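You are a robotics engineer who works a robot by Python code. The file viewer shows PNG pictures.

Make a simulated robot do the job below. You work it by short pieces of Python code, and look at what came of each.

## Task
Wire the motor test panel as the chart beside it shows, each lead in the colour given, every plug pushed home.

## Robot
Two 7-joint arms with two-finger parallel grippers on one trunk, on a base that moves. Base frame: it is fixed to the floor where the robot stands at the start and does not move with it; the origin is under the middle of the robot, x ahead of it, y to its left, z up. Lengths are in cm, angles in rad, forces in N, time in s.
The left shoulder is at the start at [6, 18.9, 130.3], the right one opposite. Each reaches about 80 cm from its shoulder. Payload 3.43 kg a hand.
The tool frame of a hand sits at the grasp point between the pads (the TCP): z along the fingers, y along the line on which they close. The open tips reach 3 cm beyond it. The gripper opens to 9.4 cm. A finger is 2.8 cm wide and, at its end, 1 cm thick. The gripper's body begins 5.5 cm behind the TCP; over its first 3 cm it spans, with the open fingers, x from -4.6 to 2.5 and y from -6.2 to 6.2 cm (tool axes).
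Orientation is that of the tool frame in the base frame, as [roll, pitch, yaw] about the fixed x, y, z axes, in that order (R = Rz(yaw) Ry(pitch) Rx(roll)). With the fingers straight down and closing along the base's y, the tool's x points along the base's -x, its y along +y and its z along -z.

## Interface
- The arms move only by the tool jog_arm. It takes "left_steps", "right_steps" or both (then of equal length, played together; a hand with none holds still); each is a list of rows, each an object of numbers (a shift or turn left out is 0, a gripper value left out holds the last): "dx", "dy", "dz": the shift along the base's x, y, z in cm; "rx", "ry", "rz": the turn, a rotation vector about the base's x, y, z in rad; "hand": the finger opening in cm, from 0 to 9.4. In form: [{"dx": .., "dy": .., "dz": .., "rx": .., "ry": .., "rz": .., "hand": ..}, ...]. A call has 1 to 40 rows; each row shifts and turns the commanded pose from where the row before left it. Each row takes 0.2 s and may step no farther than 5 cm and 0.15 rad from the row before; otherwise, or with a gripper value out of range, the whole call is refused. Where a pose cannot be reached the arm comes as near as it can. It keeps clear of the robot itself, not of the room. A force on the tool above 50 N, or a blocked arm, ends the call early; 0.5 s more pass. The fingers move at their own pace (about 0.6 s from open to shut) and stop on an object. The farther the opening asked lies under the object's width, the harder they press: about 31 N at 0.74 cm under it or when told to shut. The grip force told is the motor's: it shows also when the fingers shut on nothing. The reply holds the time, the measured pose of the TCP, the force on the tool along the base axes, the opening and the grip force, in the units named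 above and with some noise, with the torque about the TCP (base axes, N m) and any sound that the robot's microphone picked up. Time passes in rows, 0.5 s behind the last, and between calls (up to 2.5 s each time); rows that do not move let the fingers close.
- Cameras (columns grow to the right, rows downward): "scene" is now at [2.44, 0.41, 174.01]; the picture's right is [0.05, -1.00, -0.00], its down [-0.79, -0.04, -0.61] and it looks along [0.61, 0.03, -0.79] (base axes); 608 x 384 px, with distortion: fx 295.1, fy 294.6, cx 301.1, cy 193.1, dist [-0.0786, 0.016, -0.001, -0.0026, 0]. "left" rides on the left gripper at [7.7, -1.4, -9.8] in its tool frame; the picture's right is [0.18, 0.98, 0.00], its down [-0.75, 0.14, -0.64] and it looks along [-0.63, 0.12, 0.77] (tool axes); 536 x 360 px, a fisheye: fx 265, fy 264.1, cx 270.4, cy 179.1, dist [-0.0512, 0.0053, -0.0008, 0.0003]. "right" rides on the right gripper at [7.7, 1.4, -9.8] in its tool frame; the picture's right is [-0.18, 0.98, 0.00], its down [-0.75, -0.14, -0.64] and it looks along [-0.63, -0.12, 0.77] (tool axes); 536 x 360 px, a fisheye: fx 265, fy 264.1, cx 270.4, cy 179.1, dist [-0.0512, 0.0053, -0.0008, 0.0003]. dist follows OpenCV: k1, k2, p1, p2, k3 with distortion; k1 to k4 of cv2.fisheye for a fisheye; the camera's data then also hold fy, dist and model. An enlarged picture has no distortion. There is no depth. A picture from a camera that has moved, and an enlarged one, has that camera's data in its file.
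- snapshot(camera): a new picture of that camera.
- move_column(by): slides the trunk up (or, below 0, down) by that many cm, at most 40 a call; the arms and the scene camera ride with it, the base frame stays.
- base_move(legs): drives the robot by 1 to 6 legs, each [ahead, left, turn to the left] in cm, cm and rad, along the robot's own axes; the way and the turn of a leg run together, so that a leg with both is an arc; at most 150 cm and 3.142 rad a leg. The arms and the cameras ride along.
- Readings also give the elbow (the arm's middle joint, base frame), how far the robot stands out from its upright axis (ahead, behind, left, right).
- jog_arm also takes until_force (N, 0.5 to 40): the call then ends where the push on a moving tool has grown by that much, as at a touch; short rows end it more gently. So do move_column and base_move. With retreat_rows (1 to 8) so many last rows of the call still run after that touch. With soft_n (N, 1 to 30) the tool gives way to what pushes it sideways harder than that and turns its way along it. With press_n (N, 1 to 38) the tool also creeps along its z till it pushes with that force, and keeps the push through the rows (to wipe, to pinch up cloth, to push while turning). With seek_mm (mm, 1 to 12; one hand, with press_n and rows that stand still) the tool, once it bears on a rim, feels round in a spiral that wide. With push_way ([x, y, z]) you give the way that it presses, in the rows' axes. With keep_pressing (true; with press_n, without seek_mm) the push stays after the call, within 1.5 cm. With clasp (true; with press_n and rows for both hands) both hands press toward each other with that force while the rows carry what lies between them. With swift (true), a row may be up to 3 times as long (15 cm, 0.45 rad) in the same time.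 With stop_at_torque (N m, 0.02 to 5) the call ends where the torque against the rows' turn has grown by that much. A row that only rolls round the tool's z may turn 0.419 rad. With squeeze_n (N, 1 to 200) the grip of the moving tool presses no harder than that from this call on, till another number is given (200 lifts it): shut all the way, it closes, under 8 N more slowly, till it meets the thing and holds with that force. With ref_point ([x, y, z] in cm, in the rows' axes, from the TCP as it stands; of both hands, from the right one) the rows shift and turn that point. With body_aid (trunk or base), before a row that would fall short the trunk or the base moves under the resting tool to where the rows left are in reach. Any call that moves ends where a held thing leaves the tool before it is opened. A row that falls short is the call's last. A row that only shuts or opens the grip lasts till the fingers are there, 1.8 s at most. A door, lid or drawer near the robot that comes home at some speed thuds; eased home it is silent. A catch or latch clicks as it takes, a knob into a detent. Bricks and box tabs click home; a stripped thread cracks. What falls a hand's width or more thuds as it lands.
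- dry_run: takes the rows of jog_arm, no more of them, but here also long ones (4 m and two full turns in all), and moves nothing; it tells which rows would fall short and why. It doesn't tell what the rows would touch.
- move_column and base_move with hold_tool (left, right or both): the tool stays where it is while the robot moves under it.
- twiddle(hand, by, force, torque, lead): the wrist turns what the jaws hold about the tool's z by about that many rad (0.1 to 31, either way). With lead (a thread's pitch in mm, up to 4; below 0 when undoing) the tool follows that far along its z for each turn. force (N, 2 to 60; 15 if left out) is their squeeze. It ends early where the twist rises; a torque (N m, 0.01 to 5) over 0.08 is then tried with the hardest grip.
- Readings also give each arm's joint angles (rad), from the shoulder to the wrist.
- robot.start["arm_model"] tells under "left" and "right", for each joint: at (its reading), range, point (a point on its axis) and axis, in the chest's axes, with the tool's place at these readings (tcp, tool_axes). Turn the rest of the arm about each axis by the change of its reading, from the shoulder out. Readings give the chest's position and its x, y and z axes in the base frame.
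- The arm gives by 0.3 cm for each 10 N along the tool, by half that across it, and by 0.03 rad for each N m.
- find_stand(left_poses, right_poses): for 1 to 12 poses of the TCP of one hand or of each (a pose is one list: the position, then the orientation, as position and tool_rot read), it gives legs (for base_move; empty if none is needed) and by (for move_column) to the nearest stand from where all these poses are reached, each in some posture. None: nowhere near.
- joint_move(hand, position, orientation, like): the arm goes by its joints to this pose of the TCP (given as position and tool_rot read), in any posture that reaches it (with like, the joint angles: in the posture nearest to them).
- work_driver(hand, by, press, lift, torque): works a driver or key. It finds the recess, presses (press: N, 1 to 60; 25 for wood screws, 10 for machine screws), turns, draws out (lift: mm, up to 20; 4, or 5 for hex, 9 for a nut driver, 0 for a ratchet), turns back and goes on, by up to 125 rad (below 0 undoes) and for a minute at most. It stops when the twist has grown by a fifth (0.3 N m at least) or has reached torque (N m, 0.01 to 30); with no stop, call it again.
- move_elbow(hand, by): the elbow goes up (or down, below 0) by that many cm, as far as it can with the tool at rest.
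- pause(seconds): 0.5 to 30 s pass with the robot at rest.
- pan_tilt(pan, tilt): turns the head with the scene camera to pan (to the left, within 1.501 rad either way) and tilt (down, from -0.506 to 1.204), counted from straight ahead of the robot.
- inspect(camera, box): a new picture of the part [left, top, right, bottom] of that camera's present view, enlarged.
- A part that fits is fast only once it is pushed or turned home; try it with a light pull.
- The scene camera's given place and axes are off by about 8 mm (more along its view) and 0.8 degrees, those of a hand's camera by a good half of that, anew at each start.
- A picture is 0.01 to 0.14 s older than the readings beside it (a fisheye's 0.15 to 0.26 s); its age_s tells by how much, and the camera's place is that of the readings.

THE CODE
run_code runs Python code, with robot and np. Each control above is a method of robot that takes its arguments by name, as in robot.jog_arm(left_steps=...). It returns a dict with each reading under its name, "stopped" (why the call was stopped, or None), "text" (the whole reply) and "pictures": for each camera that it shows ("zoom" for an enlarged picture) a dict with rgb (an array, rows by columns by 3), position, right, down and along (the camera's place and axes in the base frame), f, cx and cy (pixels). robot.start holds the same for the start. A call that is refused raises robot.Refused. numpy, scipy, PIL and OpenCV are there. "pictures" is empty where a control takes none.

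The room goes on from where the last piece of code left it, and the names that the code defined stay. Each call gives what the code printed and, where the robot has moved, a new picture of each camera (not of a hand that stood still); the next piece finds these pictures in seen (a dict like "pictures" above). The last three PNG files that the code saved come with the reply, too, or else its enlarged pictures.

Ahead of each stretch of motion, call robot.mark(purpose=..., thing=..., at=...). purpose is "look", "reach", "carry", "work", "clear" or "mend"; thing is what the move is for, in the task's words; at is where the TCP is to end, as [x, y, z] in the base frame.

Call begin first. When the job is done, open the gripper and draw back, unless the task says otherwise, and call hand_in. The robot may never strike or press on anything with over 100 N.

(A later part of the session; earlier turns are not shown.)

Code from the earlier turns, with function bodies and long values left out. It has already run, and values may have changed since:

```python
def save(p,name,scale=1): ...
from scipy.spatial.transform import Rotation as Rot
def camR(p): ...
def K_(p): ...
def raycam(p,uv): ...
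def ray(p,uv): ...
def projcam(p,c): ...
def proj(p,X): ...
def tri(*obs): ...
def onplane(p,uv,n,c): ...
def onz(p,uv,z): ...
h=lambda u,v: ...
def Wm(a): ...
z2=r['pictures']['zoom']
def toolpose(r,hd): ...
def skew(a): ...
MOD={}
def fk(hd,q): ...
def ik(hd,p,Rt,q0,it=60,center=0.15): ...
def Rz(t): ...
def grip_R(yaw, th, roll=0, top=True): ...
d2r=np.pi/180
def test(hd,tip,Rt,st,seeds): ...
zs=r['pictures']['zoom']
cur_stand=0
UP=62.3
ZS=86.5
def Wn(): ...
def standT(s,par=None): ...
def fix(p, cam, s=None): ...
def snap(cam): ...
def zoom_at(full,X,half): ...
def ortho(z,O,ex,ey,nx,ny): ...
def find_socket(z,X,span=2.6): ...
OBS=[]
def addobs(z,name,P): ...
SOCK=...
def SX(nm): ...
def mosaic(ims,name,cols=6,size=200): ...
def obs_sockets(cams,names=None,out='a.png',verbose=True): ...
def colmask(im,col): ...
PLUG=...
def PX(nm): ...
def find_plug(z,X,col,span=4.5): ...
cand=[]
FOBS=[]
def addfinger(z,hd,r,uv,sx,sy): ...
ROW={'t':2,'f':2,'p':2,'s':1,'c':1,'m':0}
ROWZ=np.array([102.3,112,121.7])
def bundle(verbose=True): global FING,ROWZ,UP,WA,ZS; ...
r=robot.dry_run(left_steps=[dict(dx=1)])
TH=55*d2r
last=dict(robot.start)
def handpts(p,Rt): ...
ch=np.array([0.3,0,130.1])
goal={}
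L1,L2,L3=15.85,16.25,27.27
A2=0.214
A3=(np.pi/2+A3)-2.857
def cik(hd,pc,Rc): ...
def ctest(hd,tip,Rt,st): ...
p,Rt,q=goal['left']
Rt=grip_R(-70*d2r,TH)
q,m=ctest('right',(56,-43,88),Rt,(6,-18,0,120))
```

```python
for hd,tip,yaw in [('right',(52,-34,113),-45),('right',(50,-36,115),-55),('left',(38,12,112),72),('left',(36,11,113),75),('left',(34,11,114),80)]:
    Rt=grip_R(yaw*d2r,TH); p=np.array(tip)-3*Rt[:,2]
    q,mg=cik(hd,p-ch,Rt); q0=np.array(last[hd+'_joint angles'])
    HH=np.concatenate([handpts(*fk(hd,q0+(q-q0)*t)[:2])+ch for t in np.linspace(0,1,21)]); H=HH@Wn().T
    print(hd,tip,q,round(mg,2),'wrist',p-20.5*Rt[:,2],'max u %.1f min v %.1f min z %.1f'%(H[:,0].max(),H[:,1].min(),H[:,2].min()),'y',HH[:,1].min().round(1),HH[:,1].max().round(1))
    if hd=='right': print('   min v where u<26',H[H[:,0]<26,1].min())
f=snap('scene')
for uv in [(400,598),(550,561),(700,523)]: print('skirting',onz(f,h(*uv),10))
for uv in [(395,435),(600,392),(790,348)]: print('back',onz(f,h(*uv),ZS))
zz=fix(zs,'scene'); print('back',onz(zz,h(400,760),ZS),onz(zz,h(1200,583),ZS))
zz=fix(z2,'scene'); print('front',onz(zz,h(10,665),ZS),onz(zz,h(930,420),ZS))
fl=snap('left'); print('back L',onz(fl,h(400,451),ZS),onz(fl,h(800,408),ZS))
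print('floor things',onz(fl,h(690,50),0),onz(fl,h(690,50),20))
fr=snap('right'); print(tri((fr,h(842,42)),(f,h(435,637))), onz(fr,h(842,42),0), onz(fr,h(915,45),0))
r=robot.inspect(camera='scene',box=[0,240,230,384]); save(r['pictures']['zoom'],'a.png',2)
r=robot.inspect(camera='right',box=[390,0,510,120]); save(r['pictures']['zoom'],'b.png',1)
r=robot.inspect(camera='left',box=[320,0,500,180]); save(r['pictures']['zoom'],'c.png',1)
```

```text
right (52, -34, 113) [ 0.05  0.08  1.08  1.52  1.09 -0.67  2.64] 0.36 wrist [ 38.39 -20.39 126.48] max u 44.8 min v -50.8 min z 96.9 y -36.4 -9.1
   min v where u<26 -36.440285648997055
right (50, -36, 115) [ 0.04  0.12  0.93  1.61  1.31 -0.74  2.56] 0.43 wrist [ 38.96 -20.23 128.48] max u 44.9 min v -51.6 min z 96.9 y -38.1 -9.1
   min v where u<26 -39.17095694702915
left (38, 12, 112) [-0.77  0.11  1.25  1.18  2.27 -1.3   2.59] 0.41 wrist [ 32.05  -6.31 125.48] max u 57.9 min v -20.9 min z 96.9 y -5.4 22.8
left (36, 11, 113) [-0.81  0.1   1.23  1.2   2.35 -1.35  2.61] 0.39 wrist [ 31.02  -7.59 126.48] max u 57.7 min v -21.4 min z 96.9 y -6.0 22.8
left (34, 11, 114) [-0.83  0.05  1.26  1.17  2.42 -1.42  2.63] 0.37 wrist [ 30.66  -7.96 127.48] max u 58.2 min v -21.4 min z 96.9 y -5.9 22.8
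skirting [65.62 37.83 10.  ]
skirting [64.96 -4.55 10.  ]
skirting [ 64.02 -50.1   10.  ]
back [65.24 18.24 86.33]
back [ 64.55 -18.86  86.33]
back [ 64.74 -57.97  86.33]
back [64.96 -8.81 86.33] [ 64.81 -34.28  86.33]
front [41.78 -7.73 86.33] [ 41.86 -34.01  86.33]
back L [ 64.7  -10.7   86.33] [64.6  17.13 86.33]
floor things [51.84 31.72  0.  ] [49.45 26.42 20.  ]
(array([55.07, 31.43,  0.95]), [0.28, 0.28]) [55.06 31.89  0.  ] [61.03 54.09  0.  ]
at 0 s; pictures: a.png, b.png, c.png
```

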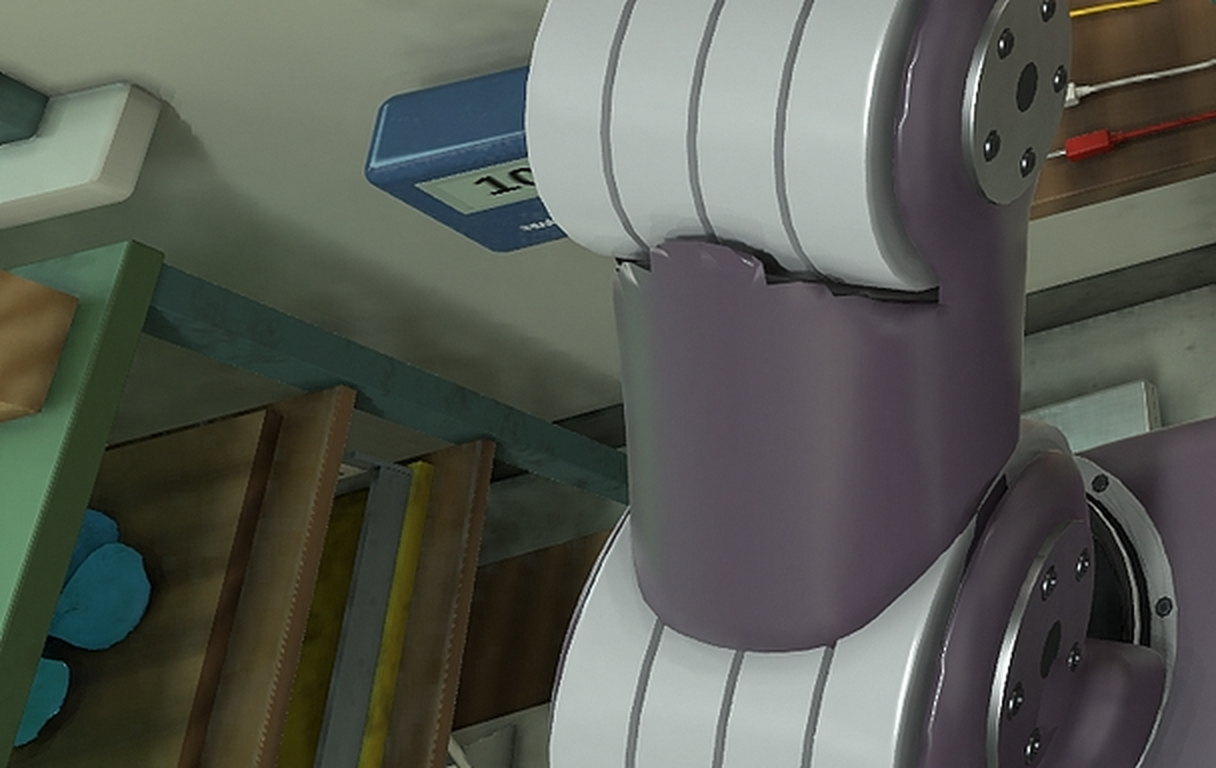

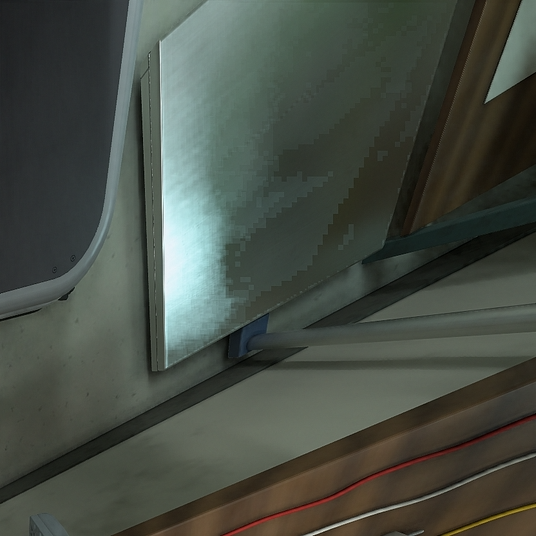

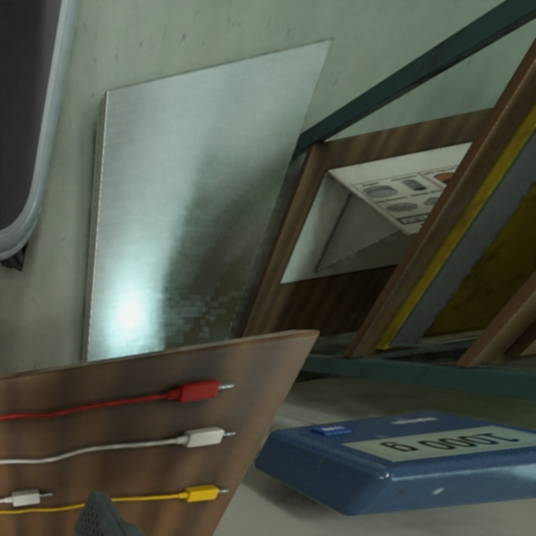

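```python
zc_=fix(r['pictures']['zoom'],'left')
for uv in [(107,92),(332,40),(88,360)]: print('scale',onz(zc_,uv,4))
for uv in [(75,5),(55,150),(40,215),(0,262)]: print('base',onz(zc_,uv,25)@Wn(),onz(zc_,uv,15)@Wn())
for zc in [106,112,118]:
  for ub in [-8,-3]:
    for roll in [0,20,35]:
        print(zc,ub,roll,*[np.array([ctest('left',(u,18.9-o,z),grip_R(0,TH,roll*d2r),(ub,0,0,zc))[1] for o in (-4,0,4,8)]) for u,z in((57,103.5),(57,113),(57,122.7))])
print(grip_R(0,TH,.4)[:,2])
```

```text
scale [ 2.38 31.66  4.  ]
scale [ 2.91 77.19  4.  ]
scale [51.74 31.62  4.  ]
base [-4.98 19.3  25.  ] [-9.82 19.81 15.  ]
base [ 8.17 20.44 25.  ] [ 4.89 21.09 15.  ]
base [16.31 19.86 25.  ] [14.   20.44 15.  ]
base [24.62 12.76 25.  ] [23.29 12.5  15.  ]
106 -8 0 [-0.7  -0.14  0.6   0.66] [-2.81 -3.28  0.14  0.38] [-3.08 -3.28 -0.12  0.03]
106 -8 20 [0.65 0.67 0.67 0.7 ] [0.59 0.56 0.6  0.63] [0.17 0.29 0.4  0.46]
106 -8 35 [0.67 0.72 0.71 0.75] [0.57 0.61 0.63 0.64] [0.55 0.54 0.56 0.63]
106 -3 0 [-0.48 -0.14  0.38  0.55] [-2.58 -3.28  0.36  0.5 ] [-3.03 -3.28 -0.07  0.11]
106 -3 20 [0.57 0.56 0.59 0.59] [0.49 0.44 0.49 0.5 ] [0.23 0.37 0.43 0.44]
106 -3 35 [0.61 0.6  0.63 0.65] [0.45 0.51 0.51 0.56] [0.38 0.43 0.42 0.47]
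112 -8 0 [-0.34 -0.14  0.42  0.55] [-1.46 -0.16  0.64  0.63] [-2.97 -3.28 -0.01  0.18]
112 -8 20 [0.73 0.75 0.76 0.8 ] [0.61 0.64 0.63 0.66] [0.42 0.53 0.59 0.62]
112 -8 35 [0.77 0.77 0.8  0.82] [0.62 0.68 0.69 0.7 ] [0.55 0.59 0.62 0.61]
112 -3 0 [-0.28 -0.14  0.23  0.37] [-0.85 -0.14  0.5   0.56] [-2.86 -3.28  0.09  0.33]
112 -3 20 [0.57 0.66 0.66 0.71] [0.55 0.54 0.55 0.58] [0.41 0.43 0.48 0.5 ]
112 -3 35 [0.66 0.67 0.7  0.76] [0.53 0.59 0.61 0.59] [0.45 0.46 0.51 0.55]
118 -8 0 [-0.25 -0.14  0.34  0.5 ] [-0.47 -0.14  0.5   0.64] [-2.56 -3.28  0.39  0.56]
118 -8 20 [0.64 0.72 0.78 0.86] [0.71 0.69 0.73 0.71] [0.56 0.58 0.6  0.6 ]
118 -8 35 [0.89 0.9  0.89 0.92] [0.74 0.73 0.76 0.77] [0.62 0.6  0.63 0.69]
118 -3 0 [-0.22 -0.14  0.2   0.32] [-0.37 -0.14  0.3   0.45] [-2.09 -3.26  0.48  0.5 ]
118 -3 20 [0.52 0.59 0.64 0.72] [0.58 0.61 0.61 0.65] [0.49 0.46 0.52 0.54]
118 -3 35 [0.76 0.76 0.81 0.83] [0.6  0.66 0.69 0.69] [0.49 0.55 0.56 0.56]
[ 0.82  0.22 -0.53]
at 0 s; pictures: none, as the robot has not moved
```

```python
def sstep(t,a=0,b=1):
    x=np.clip((t-a)/(b-a),0,1); return x*x*(3-2*x)
def rows_from(fs,vmax=4.0,wmax=0.14,ease=True,nmin=2,hand=None):
    # fs: {hand: f(t)->(p,R)} in the base frame; common timing
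    T=np.linspace(0,1,241); PS={hd:[f(t) for t in T] for hd,f in fs.items()}
    c=np.zeros(240)
    for hd,P in PS.items():
        dp=np.linalg.norm(np.diff([p for p,_ in P],axis=0),axis=1)
        Rr=Rot.from_matrix([r for _,r in P]); dr=(Rr[1:]*Rr[:-1].inv()).magnitude()
        c=np.maximum(c,np.maximum(dp/vmax,dr/wmax))
    S=np.r_[0,np.cumsum(c+1e-9)]; tot=S[-1]
    n=max(nmin,int(np.ceil(tot+(1.4 if ease else 0))))
    w=np.ones(n)
    if ease and n>2: w[0]=0.6; w[-1]=0.4
    if ease and n>5: w[-2]=0.75
    while tot*w.max()/w.sum()>1.02: w=np.insert(w,len(w)//2,1)
    ts=np.interp(np.r_[0,np.cumsum(w)]/w.sum()*tot,S,T); out={}
    for hd,f in fs.items():
        P=[f(t) for t in ts]; rows=[]
        for i in range(1,len(P)):
            d=P[i][0]-P[i-1][0]; rv=Rot.from_matrix(P[i][1]@P[i-1][1].T).as_rotvec()
            row=dict(zip(['dx','dy','dz','rx','ry','rz'],map(float,np.r_[d,rv])))
            if hand and hd in hand and ts[i]>=hand[hd][0]: row['hand']=float(hand[hd][1])
            rows.append(row)
        out[hd+'_steps']=rows
    return out
def unwind(hd,tip,yaw):
    sg=1 if hd=='left' else -1
    p0,R0=toolpose(last,hd); R0=np.diag([-1.,1,-1]); w0=p0-20.5*R0[:,2]
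    R1=grip_R(yaw*d2r,TH); w1=np.array(tip)-23.5*R1[:,2]
    def f(t):
        w=w0+(w1-w0)*sstep(t,-.15,.75)/1 if False else w0+(w1-w0)*(1-(1-min(t/.8,1))**2)
        pl=np.arctan2(w[1]-sg*18.88,w[0]-6); pl0=np.arctan2(w0[1]-sg*18.88,w0[0]-6)
        b=sstep(t,.36,1.0); ps=pl*(1-b)+yaw*d2r*b
        th=TH*sstep(t,0,.42); rho=(pl0)*(1-t)-sg*np.pi*min(1,t/.9)*SG
        Rt=Rz(ps)@Rot.from_euler('y',-th).as_matrix()@R0@Rz(rho)
        return w+20.5*Rt[:,2],Rt
    return f
for SG in (1,-1):
    fs={'left':unwind('left',(40,12,110),75),'right':unwind('right',(49,-41,113),-50)}
    print(SG,[cik(hd,fs[hd](.6)[0]-ch,fs[hd](.6)[1])[0] for hd in fs])
    if cik('left',fs['left'](.6)[0]-ch,fs['left'](.6)[1])[0][6]>0: break
for hd,f in fs.items():
    HH=np.concatenate([handpts(*f(t)) for t in np.linspace(0,1,41)]); H=HH@Wn().T
    print(hd,np.abs(f(0)[1]-np.diag([-1.,1,-1])).max().round(3),'max u %.1f min v %.1f min z %.1f'%(H[:,0].max(),H[:,1].min(),H[:,2].min()),'y',HH[:,1].min().round(1),HH[:,1].max().round(1))
    for t in (.3,.45,.6,.8,1): print('   ',t,cik(hd,f(t)[0]-ch,f(t)[1]))
print('gap',min(np.linalg.norm(handpts(*fs['left'](t))[:,None]-handpts(*fs['right'](t))[None],axis=2).min() for t in np.linspace(0,1,41)))
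rows=rows_from(fs,wmax=0.145,hand={'left':(0.1,3.0),'right':(0.1,3.0)}); print(len(rows['left_steps']))
if len(rows['left_steps'])<=40: print(robot.dry_run(**rows)['text'])
```

```text
1 [array([-0.68,  0.6 ,  0.52,  1.64,  0.88, -0.68,  1.76]), array([ 0.22,  0.35,  0.62,  1.89,  0.27, -0.69,  2.  ])]
left 0.0 max u 52.6 min v -30.5 min z 96.9 y -17.4 22.8
    0.3 (array([-0.47,  0.56,  0.6 ,  1.66,  0.  , -0.45,  1.09]), np.float64(0.8696473821542964))
    0.45 (array([-0.6 ,  0.6 ,  0.5 ,  1.69,  0.15, -0.62,  1.55]), np.float64(0.8719351738918639))
    0.6 (array([-0.68,  0.6 ,  0.52,  1.64,  0.88, -0.68,  1.76]), np.float64(0.9141515468422381))
    0.8 (array([-0.72,  0.44,  0.83,  1.39,  1.88, -1.03,  2.24]), np.float64(0.7556078227339716))
    1 (array([-0.72,  0.25,  1.24,  1.04,  2.28, -1.31,  2.57]), np.float64(0.42074749306484027))
right 0.0 max u 45.6 min v -56.2 min z 97.0 y -43.3 -12.9
    0.3 (array([ 0.15,  0.4 ,  0.65,  1.87, -0.  , -0.55,  1.04]), np.float64(0.6907266067205635))
    0.45 (array([ 0.19,  0.36,  0.65,  1.87,  0.05, -0.7 ,  1.55]), np.float64(0.6716216740795709))
    0.6 (array([ 0.22,  0.35,  0.62,  1.89,  0.27, -0.69,  2.  ]), np.float64(0.6635711387038854))
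    0.8 (array([ 0.24,  0.2 ,  0.85,  1.73,  0.68, -0.66,  2.51]), np.float64(0.4870942824993625))
    1 (array([ 0.24,  0.02,  1.14,  1.52,  0.97, -0.63,  2.68]), np.float64(0.32489558076218916))
gap 0.39158218499607345
37
every row is in reach
at 0 s; pictures: scene
```

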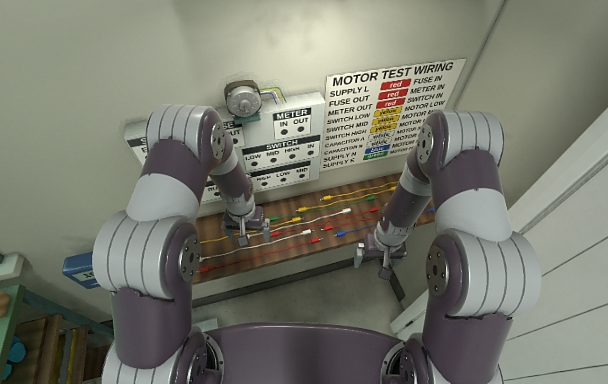

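```python
def unwind(hd,tip,yaw):
    sg=1 if hd=='left' else -1
    p0,R0=toolpose(last,hd); R0=np.diag([-1.,1,-1]); w0=p0-20.5*R0[:,2]
    R1=grip_R(yaw*d2r,TH); w1=np.array(tip)-23.5*R1[:,2]
    def f(t):
        e=(1-(1-min(t/.7,1))**2); w=w0+(w1-w0)*np.array([e,sstep(t,.3,1.0) if sg>0 else e,e])
        pl=np.arctan2(w[1]-sg*18.88,w[0]-6); pl0=np.arctan2(w0[1]-sg*18.88,w0[0]-6)
        b=sstep(t,.36,1.0); ps=pl*(1-b)+yaw*d2r*b
        th=TH*sstep(t,0,.42); rho=(pl0)*(1-t)-sg*np.pi*min(1,t/.9)
        Rt=Rz(ps)@Rot.from_euler('y',-th).as_matrix()@R0@Rz(rho)
        return w+20.5*Rt[:,2],Rt
    return f
fs={'left':unwind('left',(40,12,110),75),'right':unwind('right',(49,-41,113),-50)}
for hd,f in fs.items():
    HH=np.concatenate([handpts(*f(t)) for t in np.linspace(0,1,41)]); H=HH@Wn().T
    print(hd,'max u %.1f min v %.1f min z %.1f'%(H[:,0].max(),H[:,1].min(),H[:,2].min()))
    for t in (.3,.45,.6,.8,1): print('   ',t,cik(hd,f(t)[0]-ch,f(t)[1]))
print('y gap',np.array([handpts(*fs['left'](t))[:,1].min()-handpts(*fs['right'](t))[:,1].max() for t in np.linspace(0,1,21)]))
rows=rows_from(fs,wmax=0.145,hand={'left':(0.1,3.0),'right':(0.1,3.0)}); print(len(rows['left_steps']))
if len(rows['left_steps'])<=40: print(robot.dry_run(**rows)['text'])
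```

```text
left max u 59.0 min v -17.3 min z 96.9
    0.3 (array([-0.07,  0.42,  0.71,  1.78,  0.  , -0.55,  1.09]), np.float64(0.739086604730762))
    0.45 (array([-0.17,  0.38,  0.73,  1.83,  0.09, -0.76,  1.58]), np.float64(0.6936589955039758))
    0.6 (array([-0.37,  0.41,  0.68,  1.83,  0.64, -0.77,  1.96]), np.float64(0.7232693421566606))
    0.8 (array([-0.62,  0.38,  0.85,  1.51,  1.76, -0.98,  2.32]), np.float64(0.6842764346705903))
    1 (array([-0.72,  0.25,  1.24,  1.04,  2.28, -1.31,  2.57]), np.float64(0.42074749306484027))
right max u 45.3 min v -56.2 min z 97.0
    0.3 (array([ 0.16,  0.37,  0.68,  1.86, -0.  , -0.53,  1.04]), np.float64(0.6818466042503474))
    0.45 (array([ 0.21,  0.38,  0.6 ,  1.9 ,  0.04, -0.7 ,  1.55]), np.float64(0.6610250588352848))
    0.6 (array([ 0.23,  0.36,  0.59,  1.91,  0.26, -0.69,  2.  ]), np.float64(0.6570797640179387))
    0.8 (array([ 0.24,  0.2 ,  0.85,  1.73,  0.68, -0.66,  2.51]), np.float64(0.4870942824993625))
    1 (array([ 0.24,  0.02,  1.14,  1.52,  0.97, -0.63,  2.68]), np.float64(0.32489558076218916))
y gap [23.35 23.58 23.76 21.88 20.38 19.51 19.27 19.19 19.08 18.67 17.52 17.12 17.74 19.67 22.8  23.93 22.91 21.79 21.58 21.57 21.56]
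34
every row is in reach
at 0 s; pictures: scene
```

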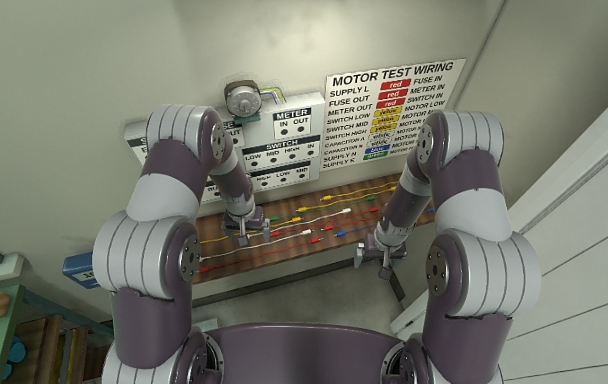

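```python
def unwind(hd,tip,yaw):
    sg=1 if hd=='left' else -1
    p0,R0=toolpose(last,hd); R0=np.diag([-1.,1,-1]); w0=p0-20.5*R0[:,2]
    R1=grip_R(yaw*d2r,TH); w1=np.array(tip)-23.5*R1[:,2]
    def f(t):
        e=(1-(1-min(t/.6,1))**2); w=w0+(w1-w0)*np.array([e,sstep(t,0.0,.9) if sg>0 else e,e])
        pl=np.arctan2(w[1]-sg*18.88,w[0]-6); pl0=np.arctan2(w0[1]-sg*18.88,w0[0]-6)
        b=sstep(t,.36,1.0); ps=pl*(1-b)+yaw*d2r*b
        th=TH*sstep(t,0,.42); rho=(pl0)*(1-t)-sg*np.pi*min(1,t/.9)
        Rt=Rz(ps)@Rot.from_euler('y',-th).as_matrix()@R0@Rz(rho)
        return w+20.5*Rt[:,2],Rt
    return f
fs={'left':unwind('left',(39,12,110),75),'right':unwind('right',(49,-41,113),-50)}
H=np.concatenate([handpts(*fs['left'](t)) for t in np.linspace(0,1,41)])@Wn().T
gap=min(handpts(*fs['left'](t))[:,1].min()-handpts(*fs['right'](t))[:,1].max() for t in np.linspace(0,1,41)); print(H[:,0].max(),gap)
rows=rows_from(fs,wmax=0.145,hand={'left':(0.1,3.0),'right':(0.1,3.0)})
LOG=[]
def rec(r):
    global last
    last={**last,**r}; LOG.append({k:v for k,v in r.items() if k!='pictures'}); LOG[-1]['cams']={c:{k:v for k,v in p.items() if k!='rgb'} for c,p in r.get('pictures',{}).items()}; return r
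rec(robot.start)
if H[:,0].max()<55.5 and gap>6 and 'every row' in robot.dry_run(**rows)['text']:
    robot.mark(purpose='reach',thing='green lead',at=list(map(float,fs['left'](1)[0])))
    r=rec(robot.jog_arm(**rows)); print(r['text']); print(fs['left'](1)[0],fs['right'](1)[0])
```

```text
53.11192605094553 6.986372945955885
time: 8.3
left_position: [38.29, 9.5, 111.71]
left_tool_rot: [3.14, -0.96, 1.307]
left_ft_force: [-0.3, 1.5, -0.3]
left_moment: [0.0, 0.01, 0.02]
left_width: 3.03
left_grip_force: 0.0
left_joint angles: [-0.744, 0.538, 0.611, 1.606, 2.231, -1.171, 2.77]
left_elbow: [23.58, 2.57, 147.3]
right_position: [47.2, -39.05, 114.76]
right_tool_rot: [-3.136, -0.962, -0.876]
right_ft_force: [0.3, 0.8, 0.1]
right_moment: [0.01, 0.0, -0.02]
right_width: 3.0
right_grip_force: 0.1
right_joint angles: [0.237, 0.291, 0.695, 1.854, 0.81, -0.733, 2.88]
right_elbow: [25.44, -23.41, 151.39]
left joints allow a turn about the tool's z of: [5.76, -0.349]
right joints allow a turn about the tool's z of: [0.698, -5.934]
trunk travel left (down, up): [-87.5, 11.5]
robot x, y, heading: [0.04, 0.09, 0.003]
stands out: [51.2, 23.0, 28.0, 43.2]
chest position: [0.18, -0.14, 130.27]
chest axes: [[1.0, 0.0, -0.0014], [0.0, 1.0, 0.001], [0.0014, -0.001, 1.0]]
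head pan, tilt: [0.052, 0.915]
[ 38.36   9.63 111.72] [ 47.42 -39.12 114.72]
at 8 s; pictures: scene, right, left
```

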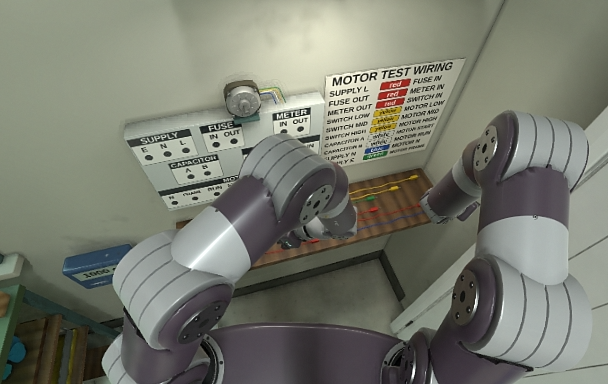

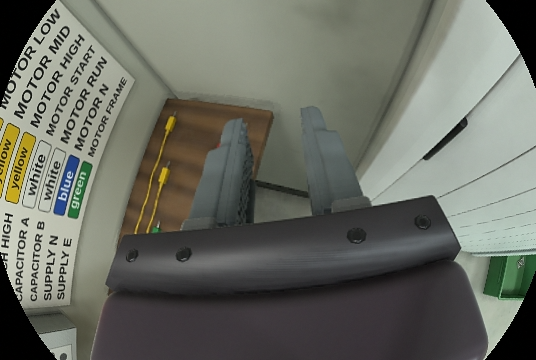

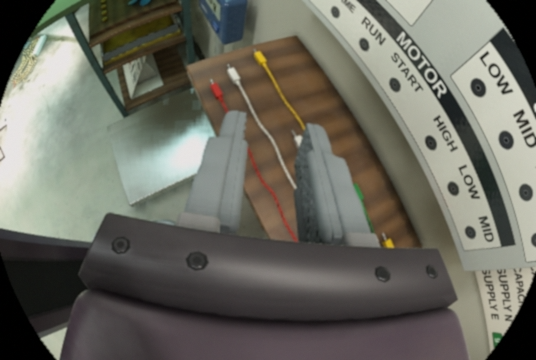

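```python
r=robot.inspect(camera='scene',box=[315,55,475,175]); save(r['pictures']['zoom'],'a.png',2)
r=robot.inspect(camera='scene',box=[115,105,275,215]); zp=fix(r['pictures']['zoom'],'scene'); save(zp,'b.png',2)
def relcam(r,hd):
    p,Rt=toolpose(r,hd); c=r['cams'][hd] ; return Rt.T@(np.array(c['position'])-p), Rot.from_matrix(Rt.T@camR(c)).as_rotvec()
np.set_printoptions(precision=3)
for l in LOG:
    for hd in ('left','right'):
        pp,RR,_,_=fk(hd,l[hd+'_joint angles']); Cx=np.array(l['chest axes']).T
        print(hd,*relcam(l,hd),Cx@pp+l['chest position'],l[hd+'_position'])
np.set_printoptions(precision=2)
```

```text
left [ 7.601 -1.561 -9.711] [-0.58  -0.483  1.324] [43.096 16.504 99.943] [43.24, 16.55, 99.93]
right [ 7.909  1.43  -9.703] [-0.507 -0.61   1.676] [ 36.507 -19.236  99.971] [36.67, -19.2, 99.95]
Traceback (most recent call last):
  File "code21", line 10, in <module>
    print(hd,*relcam(l,hd),Cx@pp+l['chest position'],l[hd+'_position'])
              ~~~~~~^^^^^^
  File "code21", line 5, in relcam
    p,Rt=toolpose(r,hd); c=r['cams'][hd] ; return Rt.T@(np.array(c['position'])-p), Rot.from_matrix(Rt.T@camR(c)).as_rotvec()
                           ~~~~~~~~~^^^^
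KeyError: 'left'
at 8 s; pictures: a.png, b.png
```

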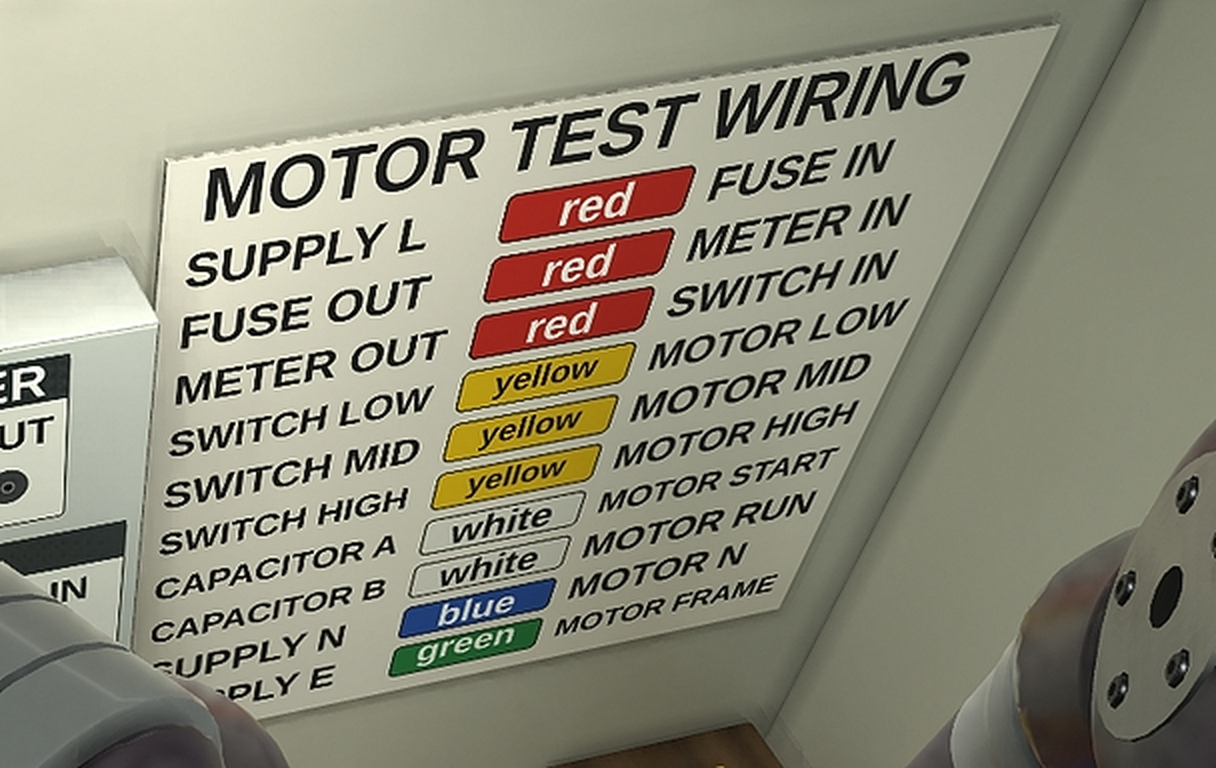

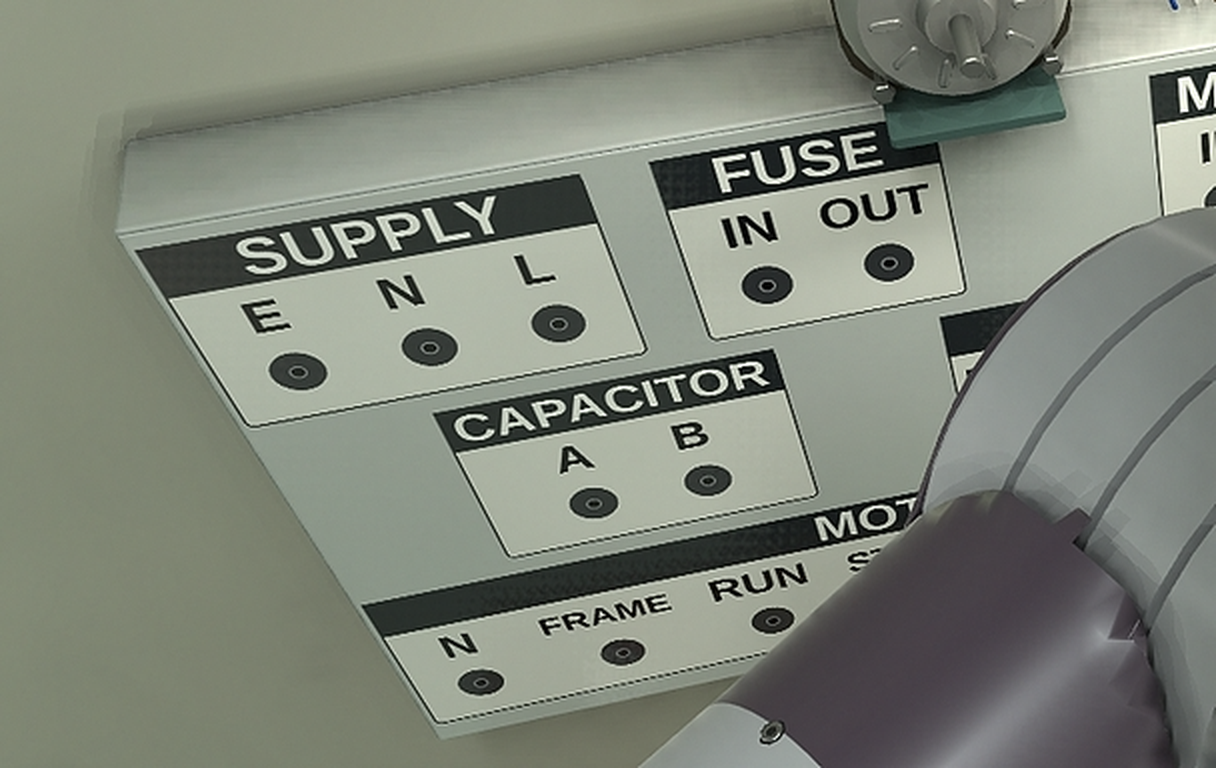

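```python
for nm,uv in dict(pE=(297,372),pN=(429,348),pL=(558,324),fIN=(767,286),fOUT=(889,263),cA=(593,503),cB=(708,481),mFRAME=(622,652),mRUN=(772,621)).items():
    P=onplane(zp,h(*uv),[1,0,0],UP); SOCK[nm]=(P[1],ROWZ[ROW[nm[0]]]); print(nm,P)
fl=snap('left'); P=onplane(fl,(394,85),[1,0,0],UP); print(P); SOCK['mSTART']=(P[1],ROWZ[0])
def rec(r):
    global last
    last={**last,**r}; LOG.append({k:v for k,v in r.items() if k!='pictures'})
    return r
def reccams():
    LOG[-1]['cams']={c:{k:v for k,v in robot.snapshot(camera=c)['pictures'][c].items() if k!='rgb'} for c in ('left','right')}
reccams()
np.set_printoptions(precision=3)
for l in LOG:
    for hd in ('left','right'):
        pp,RR,_,_=fk(hd,l[hd+'_joint angles']); Cx=np.array(l['chest axes']).T
        print(hd,*relcam(l,hd),Cx@pp+l['chest position'],l[hd+'_position'])
np.set_printoptions(precision=2)
obs_sockets(['scene','left','right'])
```

```text
pE [ 60.108  20.761 122.058]
pN [ 60.108  16.274 122.031]
pL [ 60.108  11.781 122.029]
fIN [ 60.108   4.299 121.985]
fOUT [ 60.108  -0.204 121.997]
cA [ 60.108  13.264 112.508]
cB [ 60.108   8.764 112.437]
mFRAME [ 60.108  14.755 102.974]
mRUN [ 60.108   8.303 102.887]
[ 60.108   1.699 102.858]
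left [ 7.601 -1.561 -9.711] [-0.58  -0.483  1.324] [43.096 16.504 99.943] [43.24, 16.55, 99.93]
right [ 7.909  1.43  -9.703] [-0.507 -0.61   1.676] [ 36.507 -19.236  99.971] [36.67, -19.2, 99.95]
left [ 7.688 -1.576 -9.893] [-0.581 -0.478  1.326] [ 37.917   9.626 111.812] [38.29, 9.5, 111.71]
right [ 7.64   1.553 -9.649] [-0.507 -0.61   1.676] [ 46.966 -39.128 114.843] [47.2, -39.05, 114.76]
scene tOUT [ 0. -0.]
scene fOUT [-0.02  0.02]
scene mRUN [-0.06  0.13]
scene mN [-0.04  0.16]
scene pE [-0.05  0.08]
scene pN [-0.04  0.09]
scene pL [-0.03  0.08]
scene fIN [-0.02  0.04]
scene cA [-0.03  0.1 ]
scene cB [-0.03  0.09]
scene mFRAME [-0.05  0.14]
left sLOW [-0.03  0.14]
left sMID [-0.    0.15]
left sHIGH [0.02 0.16]
left mHIGH [-0.1   0.17]
left mLOW [-0.1   0.16]
left mMID [-0.05  0.15]
left mRUN [-0.26  0.19]
left mFRAME [-0.33  0.21]
left mSTART [-0.08  0.19]
right mMID [ 0.59 -0.14]
at 8 s; pictures: a.png
```

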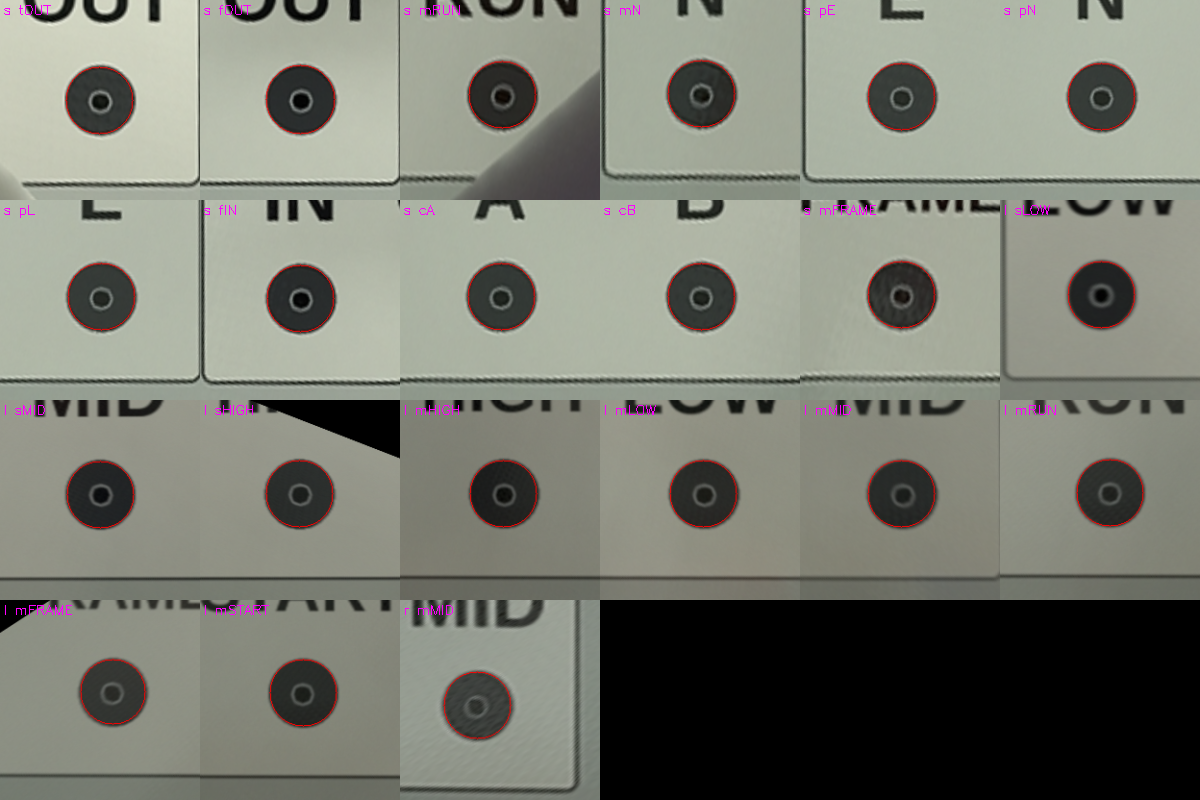

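```python
MOUNT={}
for hd,sg in (('left',1),('right',-1)):
    rgt=np.array([sg*0.184,0.983,0]); al=np.array([-0.6307,sg*0.1178,0.767]); MOUNT[hd]=(np.array([7.7,-sg*1.44,-9.78]),camR(dict(right=rgt,down=np.cross(al,rgt),along=al)))
def tcp_from_cam(c,hd):
    Rt=camR(c)@MOUNT[hd][1].T; return np.array(c['position'])-Rt@MOUNT[hd][0],Rt
def pose_b(hd): return tcp_from_cam(robot.snapshot(camera=hd)['pictures'][hd],hd)
def b2w(p,Rt=None):
    Rs,ts=standT(cur_stand); M=Wn()@Rs; p=M@p+Wn()@ts
    return p if Rt is None else (p,M@Rt)
def w2b(p,Rt=None):
    Rs,ts=standT(cur_stand); M=Wn()@Rs; p=M.T@(np.array(p,float)-Wn()@ts)
    return p if Rt is None else (p,M.T@Rt)
def pose_w(hd): return b2w(*pose_b(hd))
for o in FOBS: o['o'],o['R']=MOUNT[o['cam']]
for hd in ('left','right'):
    p,Rt=pose_b(hd); print(p,fs[hd](1)[0],Rot.from_matrix(Rt@fs[hd](1)[1].T).as_rotvec()*57.3)
PLUG.update(y3R=(59.7,-64),y2R=(57.6,-54),r2R=(48,-60),b1R=(45,-63.5))
def obs_plugs(cams,names):
    global cand
    cand=[];ims=[]
    for cam in cams:
        full=snap(cam)
        for nm in names:
            z=zoom_at(full,PX(nm),5)
            if z is None: continue
            P,im=find_plug(z,PX(nm),nm[0])
            if P is not None: cand.append((z,nm,P)); ims.append((f'{len(cand)-1} {cam[0]} {nm}',im)); print(len(cand)-1,cam,nm,P[:2],P[:2]-PX(nm)[:2])
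    mosaic(ims,'a.png',cols=7,size=180)
obs_plugs(['scene','left','right'],PLUG)
```

```text
[ 38.17   9.44 111.77] [ 38.36   9.63 111.72] [ 0.02 -0.19 -0.3 ]
[ 47.15 -39.16 114.63] [ 47.42 -39.12 114.72] [ 0.11 -0.15  0.1 ]
0 scene r1R [ 44.92 -18.35] [-0.22  0.16]
1 scene r3R [ 50.94 -42.44] [-0.  0.]
2 scene g1R [ 55.82 -43.28] [-0.01 -0.  ]
3 scene y2R [ 57.67 -53.99] [0.07 0.01]
4 scene y3R [ 60.56 -64.08] [ 0.86 -0.08]
5 left r1L [44.73 17.35] [ 0.07 -0.11]
6 left w1L [48.66 19.48] [ 0.   -0.15]
7 left w2L [54.75  1.86] [ 2.04 -1.51]
8 left y1L [54.61 21.11] [-0.01 -0.16]
9 right w2R [ 55.71 -36.57] [ 2.43 -3.73]
10 right y2R [ 57.21 -53.49] [-0.39  0.51]
11 right y3R [ 60.03 -63.5 ] [0.33 0.5 ]
at 8 s; pictures: a.png
```

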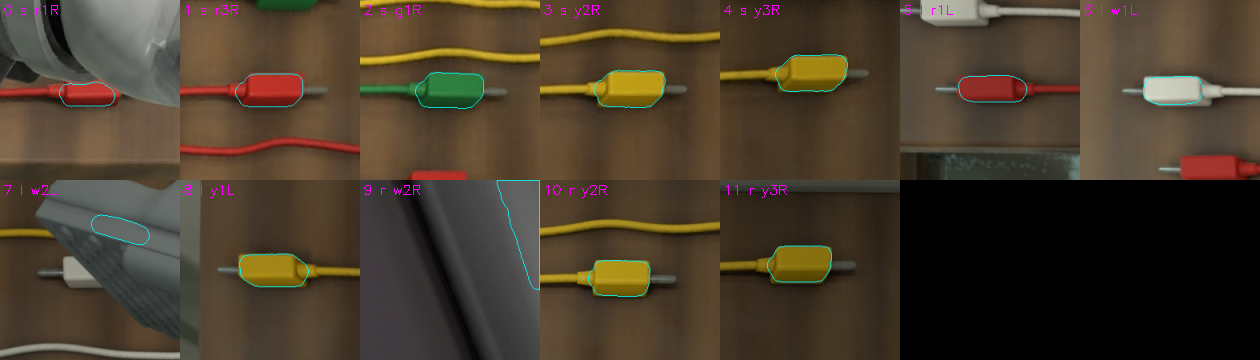

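```python
for i in [1,2,3,4,5,6,8,10,11]:
    z,nm,P=cand[i]; addobs(z,nm,P); OBS[-1]['sig']=0.15
bundle(); print({k:np.round(v,1).tolist() for k,v in PLUG.items()}); print({k:np.round(v[0],2) for k,v in SOCK.items()})
r=robot.inspect(camera='right',box=[215,95,335,215]); zA=r['pictures']['zoom']; save(zA,'a.png',2)
r=robot.inspect(camera='left',box=[215,95,335,215]); zB=r['pictures']['zoom']; save(zB,'b.png',2)
r=robot.inspect(camera='scene',box=[195,70,296,134]); zM=fix(r['pictures']['zoom'],'scene'); save(zM,'c.png',2)
```

```text
scene [0.11 0.16 0.82] [-0.48  0.75  0.21] sd [0.35 0.37 0.32]
left [-0.19  0.01  0.58] [0.26 0.4  0.13] sd [0.05 0.07 0.17]
right [-0.36  0.36 -0.03] [-0.02  0.11  0.39] sd [0.04 0.08 0.16]
WA 0.3197 UP 60.17 ZS 86.23 [0.   0.16 0.23] rows [102.72 112.31 121.87] [0.18 0.16 0.17] fing [1.38 0.1  2.98] {0: array([0., 0., 0.])}
rms 0.04495762846785509
('left', 0, 'w1R', array([-0.  ,  0.11, -0.1 ]))
('scene', 0, 'w1R', array([ 0.  , -0.11,  0.02]))
('left', 0, 'r1L', array([-0.08,  0.06,  0.02]))
('left', 0, 'r2L', array([-0.03,  0.05, -0.07]))
('right', 0, 'b1L', array([ 0.06, -0.02,  0.06]))
{'r1L': [44.6, 17.7], 'r1R': [45.3, -18.2], 'w1L': [48.6, 19.9], 'w1R': [49.1, -16.5], 'b1L': [45.2, -27.3], 'b1R': [45.0, -63.5], 'r2L': [48.5, -24.0], 'r3L': [51.1, -6.1], 'r3R': [51.1, -42.0], 'w2R': [53.4, -32.4], 'w2L': [52.8, 3.6], 'y1R': [54.6, -14.4], 'y1L': [54.5, 21.5], 'g1L': [57.1, -7.0], 'g1R': [56.0, -42.8], 'y2L': [58.1, -17.6], 'y2R': [57.8, -53.4], 'y3L': [60.6, -27.6], 'y3R': [60.7, -63.5], 'r2R': [48, -60]}
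{'tIN': np.float64(-12.82), 'tOUT': np.float64(-17.31), 'fOUT': np.float64(0.12), 'sLOW': np.float64(-3.81), 'sMID': np.float64(-9.29), 'sHIGH': np.float64(-14.79), 'sIN': np.float64(-20.29), 'mHIGH': np.float64(-5.82), 'mLOW': np.float64(-11.81), 'mMID': np.float64(-17.81), 'mRUN': np.float64(8.6), 'mN': np.float64(20.99), 'pE': np.float64(21.03), 'pN': np.float64(16.55), 'pL': np.float64(12.07), 'fIN': np.float64(4.61), 'cA': np.float64(13.57), 'cB': np.float64(9.07), 'mFRAME': np.float64(15.05), 'mSTART': np.float64(2.12)}
at 8 s; pictures: a.png, b.png, c.png
```

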